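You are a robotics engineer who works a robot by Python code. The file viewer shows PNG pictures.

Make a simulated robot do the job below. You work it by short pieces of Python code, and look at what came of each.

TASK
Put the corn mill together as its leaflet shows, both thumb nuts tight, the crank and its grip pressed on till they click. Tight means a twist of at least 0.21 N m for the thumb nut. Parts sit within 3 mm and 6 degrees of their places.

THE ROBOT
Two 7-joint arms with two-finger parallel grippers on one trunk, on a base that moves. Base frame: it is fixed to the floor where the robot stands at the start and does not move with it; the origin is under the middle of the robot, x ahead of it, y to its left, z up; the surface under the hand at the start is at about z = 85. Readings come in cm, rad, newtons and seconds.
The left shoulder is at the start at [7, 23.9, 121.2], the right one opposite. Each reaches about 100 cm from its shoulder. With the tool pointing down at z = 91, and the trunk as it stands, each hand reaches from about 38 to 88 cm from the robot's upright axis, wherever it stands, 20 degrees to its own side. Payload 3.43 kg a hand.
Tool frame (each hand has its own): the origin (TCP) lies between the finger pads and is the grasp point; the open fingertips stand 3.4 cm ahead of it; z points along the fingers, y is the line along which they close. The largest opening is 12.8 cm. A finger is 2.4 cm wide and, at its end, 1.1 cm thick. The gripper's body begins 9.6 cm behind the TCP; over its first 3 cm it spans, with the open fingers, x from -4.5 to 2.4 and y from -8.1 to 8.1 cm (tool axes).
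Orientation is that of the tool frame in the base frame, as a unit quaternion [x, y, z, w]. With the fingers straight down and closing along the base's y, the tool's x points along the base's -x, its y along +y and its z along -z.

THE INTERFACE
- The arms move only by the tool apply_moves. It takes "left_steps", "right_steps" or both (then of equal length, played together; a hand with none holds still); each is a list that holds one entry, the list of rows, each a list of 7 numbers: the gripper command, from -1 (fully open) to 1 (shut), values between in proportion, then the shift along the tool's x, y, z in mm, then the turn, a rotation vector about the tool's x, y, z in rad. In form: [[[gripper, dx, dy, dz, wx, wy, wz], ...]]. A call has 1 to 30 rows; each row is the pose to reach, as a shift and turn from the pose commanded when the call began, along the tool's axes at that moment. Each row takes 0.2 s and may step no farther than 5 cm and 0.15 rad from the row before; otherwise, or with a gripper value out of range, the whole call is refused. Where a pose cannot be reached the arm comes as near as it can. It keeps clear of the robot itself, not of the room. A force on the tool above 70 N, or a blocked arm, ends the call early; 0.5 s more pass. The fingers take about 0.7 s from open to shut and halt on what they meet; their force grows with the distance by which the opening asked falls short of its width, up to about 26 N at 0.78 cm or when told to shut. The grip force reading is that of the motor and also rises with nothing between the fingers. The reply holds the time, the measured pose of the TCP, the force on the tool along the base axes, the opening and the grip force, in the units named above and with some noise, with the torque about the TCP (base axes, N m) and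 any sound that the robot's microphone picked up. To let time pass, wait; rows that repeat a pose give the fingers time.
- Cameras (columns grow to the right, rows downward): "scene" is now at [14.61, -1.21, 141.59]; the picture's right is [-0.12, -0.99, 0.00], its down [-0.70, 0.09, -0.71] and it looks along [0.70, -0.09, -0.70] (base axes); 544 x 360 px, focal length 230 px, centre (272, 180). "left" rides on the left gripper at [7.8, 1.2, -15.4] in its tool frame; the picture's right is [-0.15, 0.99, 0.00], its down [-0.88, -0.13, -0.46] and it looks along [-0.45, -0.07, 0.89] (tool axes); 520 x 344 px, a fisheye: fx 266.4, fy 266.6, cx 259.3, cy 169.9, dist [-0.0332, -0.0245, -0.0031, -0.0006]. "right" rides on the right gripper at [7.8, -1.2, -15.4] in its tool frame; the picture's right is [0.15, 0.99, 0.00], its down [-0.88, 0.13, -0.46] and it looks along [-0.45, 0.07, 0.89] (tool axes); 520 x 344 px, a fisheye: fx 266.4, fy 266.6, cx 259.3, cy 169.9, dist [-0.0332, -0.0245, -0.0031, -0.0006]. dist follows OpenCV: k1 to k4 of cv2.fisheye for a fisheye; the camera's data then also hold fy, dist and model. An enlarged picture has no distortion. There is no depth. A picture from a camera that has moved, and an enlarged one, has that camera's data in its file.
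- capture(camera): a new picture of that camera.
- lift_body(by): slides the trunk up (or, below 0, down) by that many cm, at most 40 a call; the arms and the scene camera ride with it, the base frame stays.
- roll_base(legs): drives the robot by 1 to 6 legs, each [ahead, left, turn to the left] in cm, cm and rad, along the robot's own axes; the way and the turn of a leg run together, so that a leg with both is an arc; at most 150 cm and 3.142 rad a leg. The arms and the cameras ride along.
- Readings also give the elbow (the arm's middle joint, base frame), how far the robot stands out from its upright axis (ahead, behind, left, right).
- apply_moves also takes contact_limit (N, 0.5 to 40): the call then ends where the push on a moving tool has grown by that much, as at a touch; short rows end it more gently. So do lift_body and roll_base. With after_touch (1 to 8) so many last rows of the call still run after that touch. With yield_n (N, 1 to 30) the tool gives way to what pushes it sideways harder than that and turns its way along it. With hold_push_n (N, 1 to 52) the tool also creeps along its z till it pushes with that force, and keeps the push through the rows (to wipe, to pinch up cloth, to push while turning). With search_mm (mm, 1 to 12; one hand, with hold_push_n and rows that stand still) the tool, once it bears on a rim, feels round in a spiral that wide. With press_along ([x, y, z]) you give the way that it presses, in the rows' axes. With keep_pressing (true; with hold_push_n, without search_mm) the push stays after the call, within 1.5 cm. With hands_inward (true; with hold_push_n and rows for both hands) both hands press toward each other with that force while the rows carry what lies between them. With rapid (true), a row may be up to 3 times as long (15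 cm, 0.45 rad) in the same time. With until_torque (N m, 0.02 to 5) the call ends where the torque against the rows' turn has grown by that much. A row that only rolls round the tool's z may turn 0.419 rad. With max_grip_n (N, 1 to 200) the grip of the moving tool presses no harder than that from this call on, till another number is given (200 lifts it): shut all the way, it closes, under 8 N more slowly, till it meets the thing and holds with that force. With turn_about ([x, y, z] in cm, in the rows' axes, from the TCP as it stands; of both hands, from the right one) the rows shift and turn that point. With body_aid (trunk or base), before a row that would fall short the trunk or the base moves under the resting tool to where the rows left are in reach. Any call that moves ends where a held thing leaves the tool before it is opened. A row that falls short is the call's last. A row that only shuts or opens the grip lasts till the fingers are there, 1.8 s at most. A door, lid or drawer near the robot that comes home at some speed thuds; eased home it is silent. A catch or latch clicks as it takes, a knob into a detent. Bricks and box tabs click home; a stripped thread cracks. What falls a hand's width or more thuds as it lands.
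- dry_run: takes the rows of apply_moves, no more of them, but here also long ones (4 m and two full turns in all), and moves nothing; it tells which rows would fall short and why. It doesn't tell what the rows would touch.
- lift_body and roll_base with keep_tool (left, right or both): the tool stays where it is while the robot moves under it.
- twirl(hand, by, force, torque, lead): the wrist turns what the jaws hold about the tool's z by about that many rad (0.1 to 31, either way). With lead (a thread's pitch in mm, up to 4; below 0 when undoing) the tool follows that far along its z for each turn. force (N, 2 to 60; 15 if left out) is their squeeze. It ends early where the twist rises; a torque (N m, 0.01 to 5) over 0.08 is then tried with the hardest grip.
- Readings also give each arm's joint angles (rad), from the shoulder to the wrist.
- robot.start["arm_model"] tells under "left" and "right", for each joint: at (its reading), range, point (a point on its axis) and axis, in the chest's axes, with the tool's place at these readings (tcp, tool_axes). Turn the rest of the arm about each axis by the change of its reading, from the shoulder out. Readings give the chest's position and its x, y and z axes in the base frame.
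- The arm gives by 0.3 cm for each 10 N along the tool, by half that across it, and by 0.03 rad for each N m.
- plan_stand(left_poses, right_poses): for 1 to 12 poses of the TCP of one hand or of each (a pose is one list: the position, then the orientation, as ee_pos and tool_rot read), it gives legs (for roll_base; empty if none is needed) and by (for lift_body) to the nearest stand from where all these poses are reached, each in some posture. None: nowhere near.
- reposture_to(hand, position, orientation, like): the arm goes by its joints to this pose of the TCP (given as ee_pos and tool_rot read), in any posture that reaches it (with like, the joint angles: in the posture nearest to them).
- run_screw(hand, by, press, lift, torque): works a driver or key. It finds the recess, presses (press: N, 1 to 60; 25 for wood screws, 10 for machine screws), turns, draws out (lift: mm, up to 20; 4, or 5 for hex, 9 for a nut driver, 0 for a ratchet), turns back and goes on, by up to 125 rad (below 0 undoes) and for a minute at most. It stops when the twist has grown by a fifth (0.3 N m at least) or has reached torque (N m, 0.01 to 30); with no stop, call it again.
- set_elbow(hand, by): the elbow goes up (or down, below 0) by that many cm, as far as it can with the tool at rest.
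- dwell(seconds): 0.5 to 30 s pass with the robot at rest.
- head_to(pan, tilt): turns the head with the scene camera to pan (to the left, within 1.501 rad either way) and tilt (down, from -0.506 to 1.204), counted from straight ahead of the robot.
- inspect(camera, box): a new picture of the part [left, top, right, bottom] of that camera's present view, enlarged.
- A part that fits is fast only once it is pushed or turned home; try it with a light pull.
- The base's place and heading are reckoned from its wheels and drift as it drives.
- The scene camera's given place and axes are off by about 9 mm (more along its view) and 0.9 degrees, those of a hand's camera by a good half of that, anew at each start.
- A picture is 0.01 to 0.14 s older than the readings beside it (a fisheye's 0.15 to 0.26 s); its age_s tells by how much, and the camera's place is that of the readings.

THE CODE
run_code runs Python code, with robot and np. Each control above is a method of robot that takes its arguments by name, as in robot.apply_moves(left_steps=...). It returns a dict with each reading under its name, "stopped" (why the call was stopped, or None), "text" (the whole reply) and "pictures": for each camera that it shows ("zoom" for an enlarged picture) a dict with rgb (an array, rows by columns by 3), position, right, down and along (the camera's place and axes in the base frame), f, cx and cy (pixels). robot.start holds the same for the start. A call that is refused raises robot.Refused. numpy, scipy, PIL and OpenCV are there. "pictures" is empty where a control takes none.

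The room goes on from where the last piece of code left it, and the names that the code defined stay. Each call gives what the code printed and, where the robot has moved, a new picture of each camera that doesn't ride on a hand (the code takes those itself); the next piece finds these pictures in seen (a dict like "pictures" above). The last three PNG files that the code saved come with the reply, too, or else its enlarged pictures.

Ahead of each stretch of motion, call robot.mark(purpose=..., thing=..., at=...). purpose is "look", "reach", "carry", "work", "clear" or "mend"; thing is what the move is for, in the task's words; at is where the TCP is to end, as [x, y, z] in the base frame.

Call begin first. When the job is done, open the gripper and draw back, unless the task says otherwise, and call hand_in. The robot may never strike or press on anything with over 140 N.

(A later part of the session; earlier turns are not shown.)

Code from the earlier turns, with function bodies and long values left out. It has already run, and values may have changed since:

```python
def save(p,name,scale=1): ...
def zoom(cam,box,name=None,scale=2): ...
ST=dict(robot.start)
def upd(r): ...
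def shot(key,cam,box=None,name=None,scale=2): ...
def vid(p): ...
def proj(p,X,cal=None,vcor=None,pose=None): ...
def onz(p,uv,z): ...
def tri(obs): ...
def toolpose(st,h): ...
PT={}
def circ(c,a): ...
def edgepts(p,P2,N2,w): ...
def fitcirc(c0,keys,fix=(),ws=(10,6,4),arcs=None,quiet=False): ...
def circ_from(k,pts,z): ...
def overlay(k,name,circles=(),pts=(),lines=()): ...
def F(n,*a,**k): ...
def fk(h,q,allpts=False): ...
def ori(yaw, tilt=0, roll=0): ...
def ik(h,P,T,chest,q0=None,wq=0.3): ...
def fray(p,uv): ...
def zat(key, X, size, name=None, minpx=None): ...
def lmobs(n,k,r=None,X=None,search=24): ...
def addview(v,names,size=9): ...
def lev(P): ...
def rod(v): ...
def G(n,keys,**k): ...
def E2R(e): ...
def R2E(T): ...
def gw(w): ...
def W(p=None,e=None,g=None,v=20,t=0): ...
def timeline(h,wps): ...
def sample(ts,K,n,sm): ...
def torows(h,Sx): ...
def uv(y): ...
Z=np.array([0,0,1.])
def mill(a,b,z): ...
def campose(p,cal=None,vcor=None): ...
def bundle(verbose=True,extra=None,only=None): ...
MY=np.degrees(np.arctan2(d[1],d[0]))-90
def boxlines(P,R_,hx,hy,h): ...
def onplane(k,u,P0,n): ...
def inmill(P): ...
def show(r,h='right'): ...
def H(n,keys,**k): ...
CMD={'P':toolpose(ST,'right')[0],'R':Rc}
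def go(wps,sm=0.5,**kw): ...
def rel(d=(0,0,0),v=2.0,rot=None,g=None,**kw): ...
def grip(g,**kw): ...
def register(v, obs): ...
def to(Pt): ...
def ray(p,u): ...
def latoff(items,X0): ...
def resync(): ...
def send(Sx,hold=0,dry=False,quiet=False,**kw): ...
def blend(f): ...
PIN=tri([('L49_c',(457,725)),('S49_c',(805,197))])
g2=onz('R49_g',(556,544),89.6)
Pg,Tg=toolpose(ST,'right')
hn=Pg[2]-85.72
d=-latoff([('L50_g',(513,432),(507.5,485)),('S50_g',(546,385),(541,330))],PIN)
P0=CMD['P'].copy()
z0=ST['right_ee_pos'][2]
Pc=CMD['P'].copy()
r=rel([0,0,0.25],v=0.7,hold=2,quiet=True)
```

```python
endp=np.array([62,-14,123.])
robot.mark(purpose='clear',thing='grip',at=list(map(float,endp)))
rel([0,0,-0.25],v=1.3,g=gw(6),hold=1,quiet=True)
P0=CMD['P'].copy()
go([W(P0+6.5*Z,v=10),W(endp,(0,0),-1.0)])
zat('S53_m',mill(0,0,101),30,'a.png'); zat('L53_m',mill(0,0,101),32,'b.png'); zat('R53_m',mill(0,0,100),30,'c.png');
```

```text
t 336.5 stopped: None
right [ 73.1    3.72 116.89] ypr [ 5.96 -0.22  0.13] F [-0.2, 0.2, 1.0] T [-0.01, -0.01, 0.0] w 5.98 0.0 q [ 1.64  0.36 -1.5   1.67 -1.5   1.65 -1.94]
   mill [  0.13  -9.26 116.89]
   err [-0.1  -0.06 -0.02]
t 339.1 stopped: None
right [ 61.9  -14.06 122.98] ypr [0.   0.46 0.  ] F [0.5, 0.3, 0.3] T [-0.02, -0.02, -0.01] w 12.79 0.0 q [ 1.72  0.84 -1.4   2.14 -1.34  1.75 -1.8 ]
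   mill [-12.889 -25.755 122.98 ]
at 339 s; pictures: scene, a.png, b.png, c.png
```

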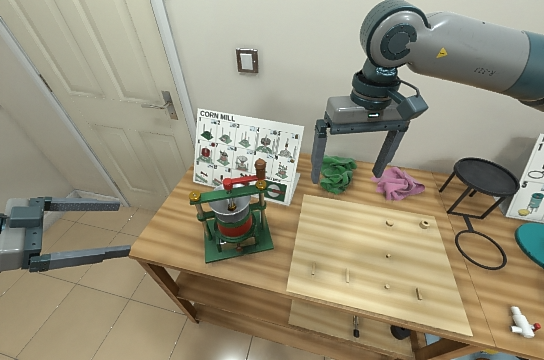

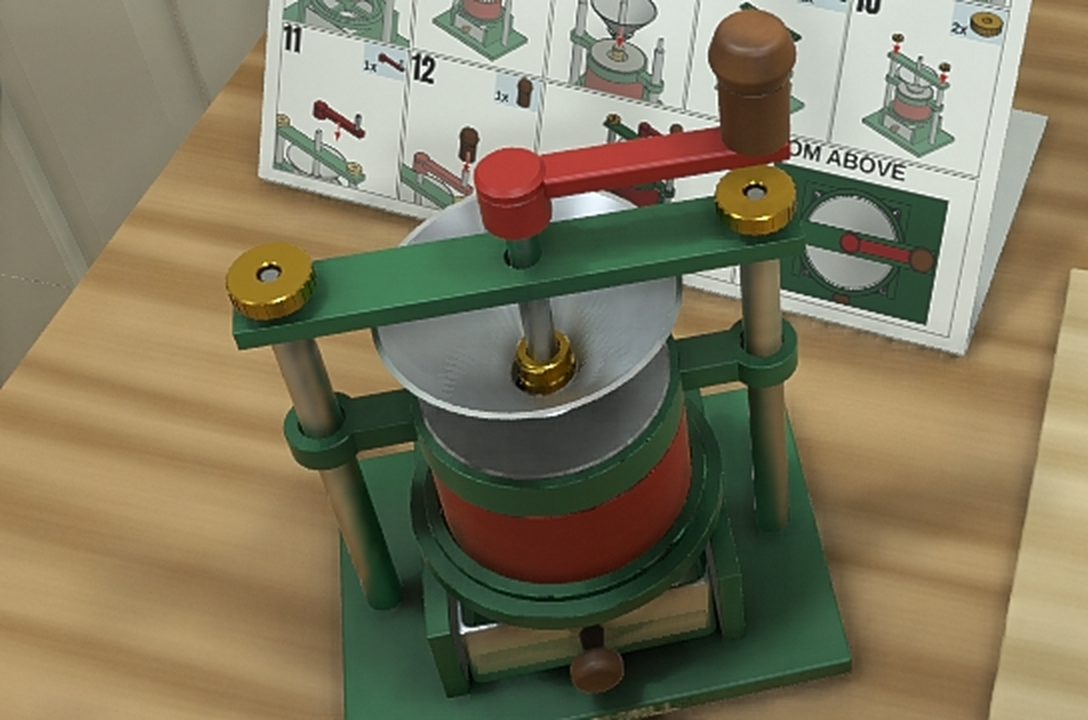

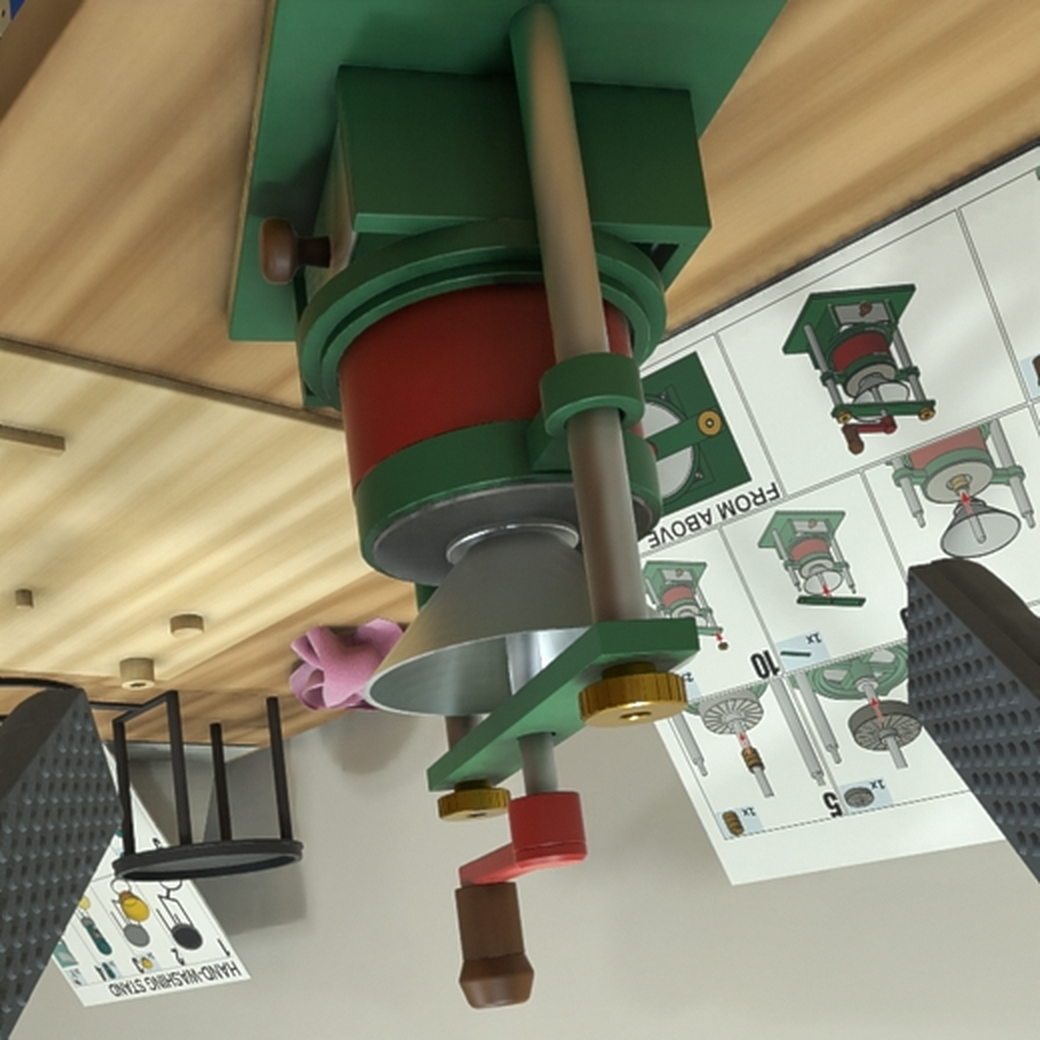

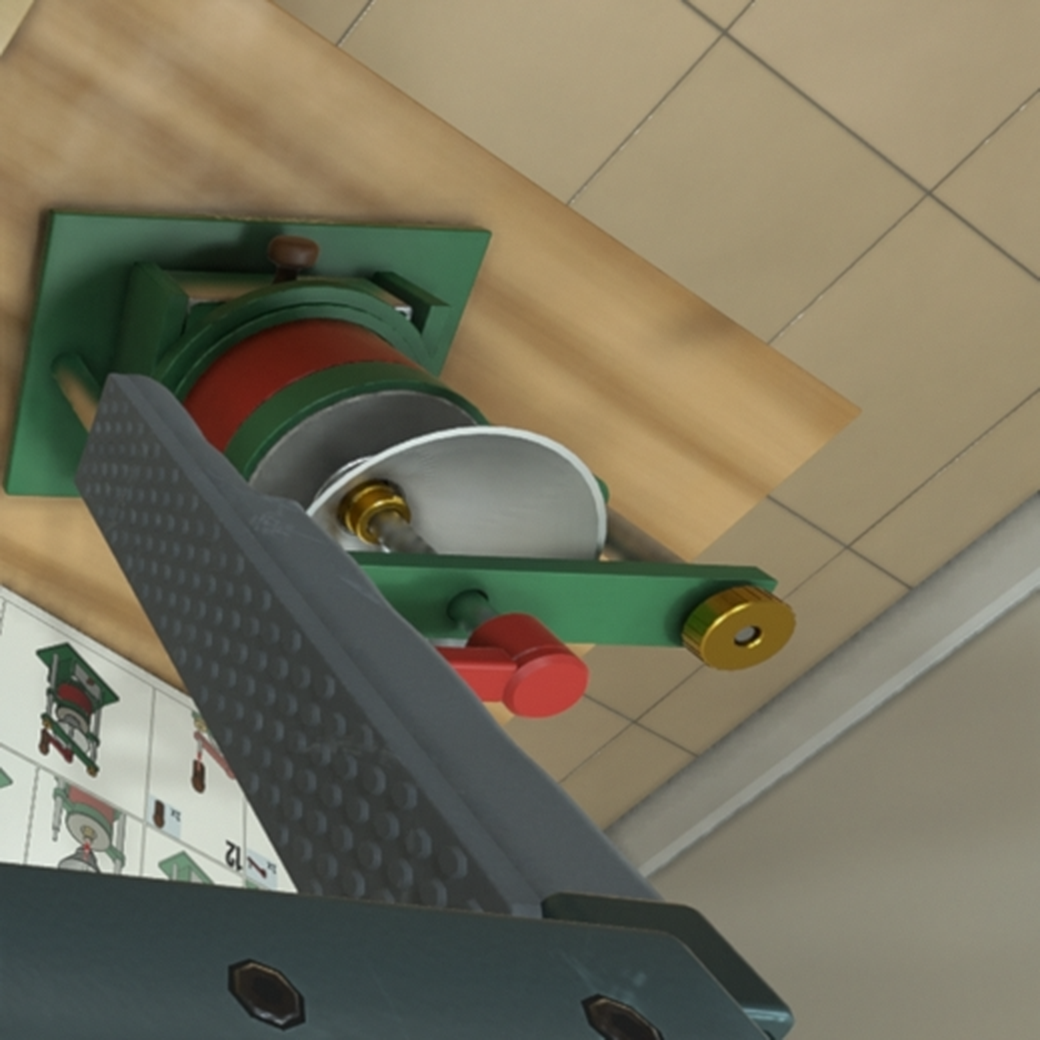

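Request:
hand_in()

```text
Handed in.
```

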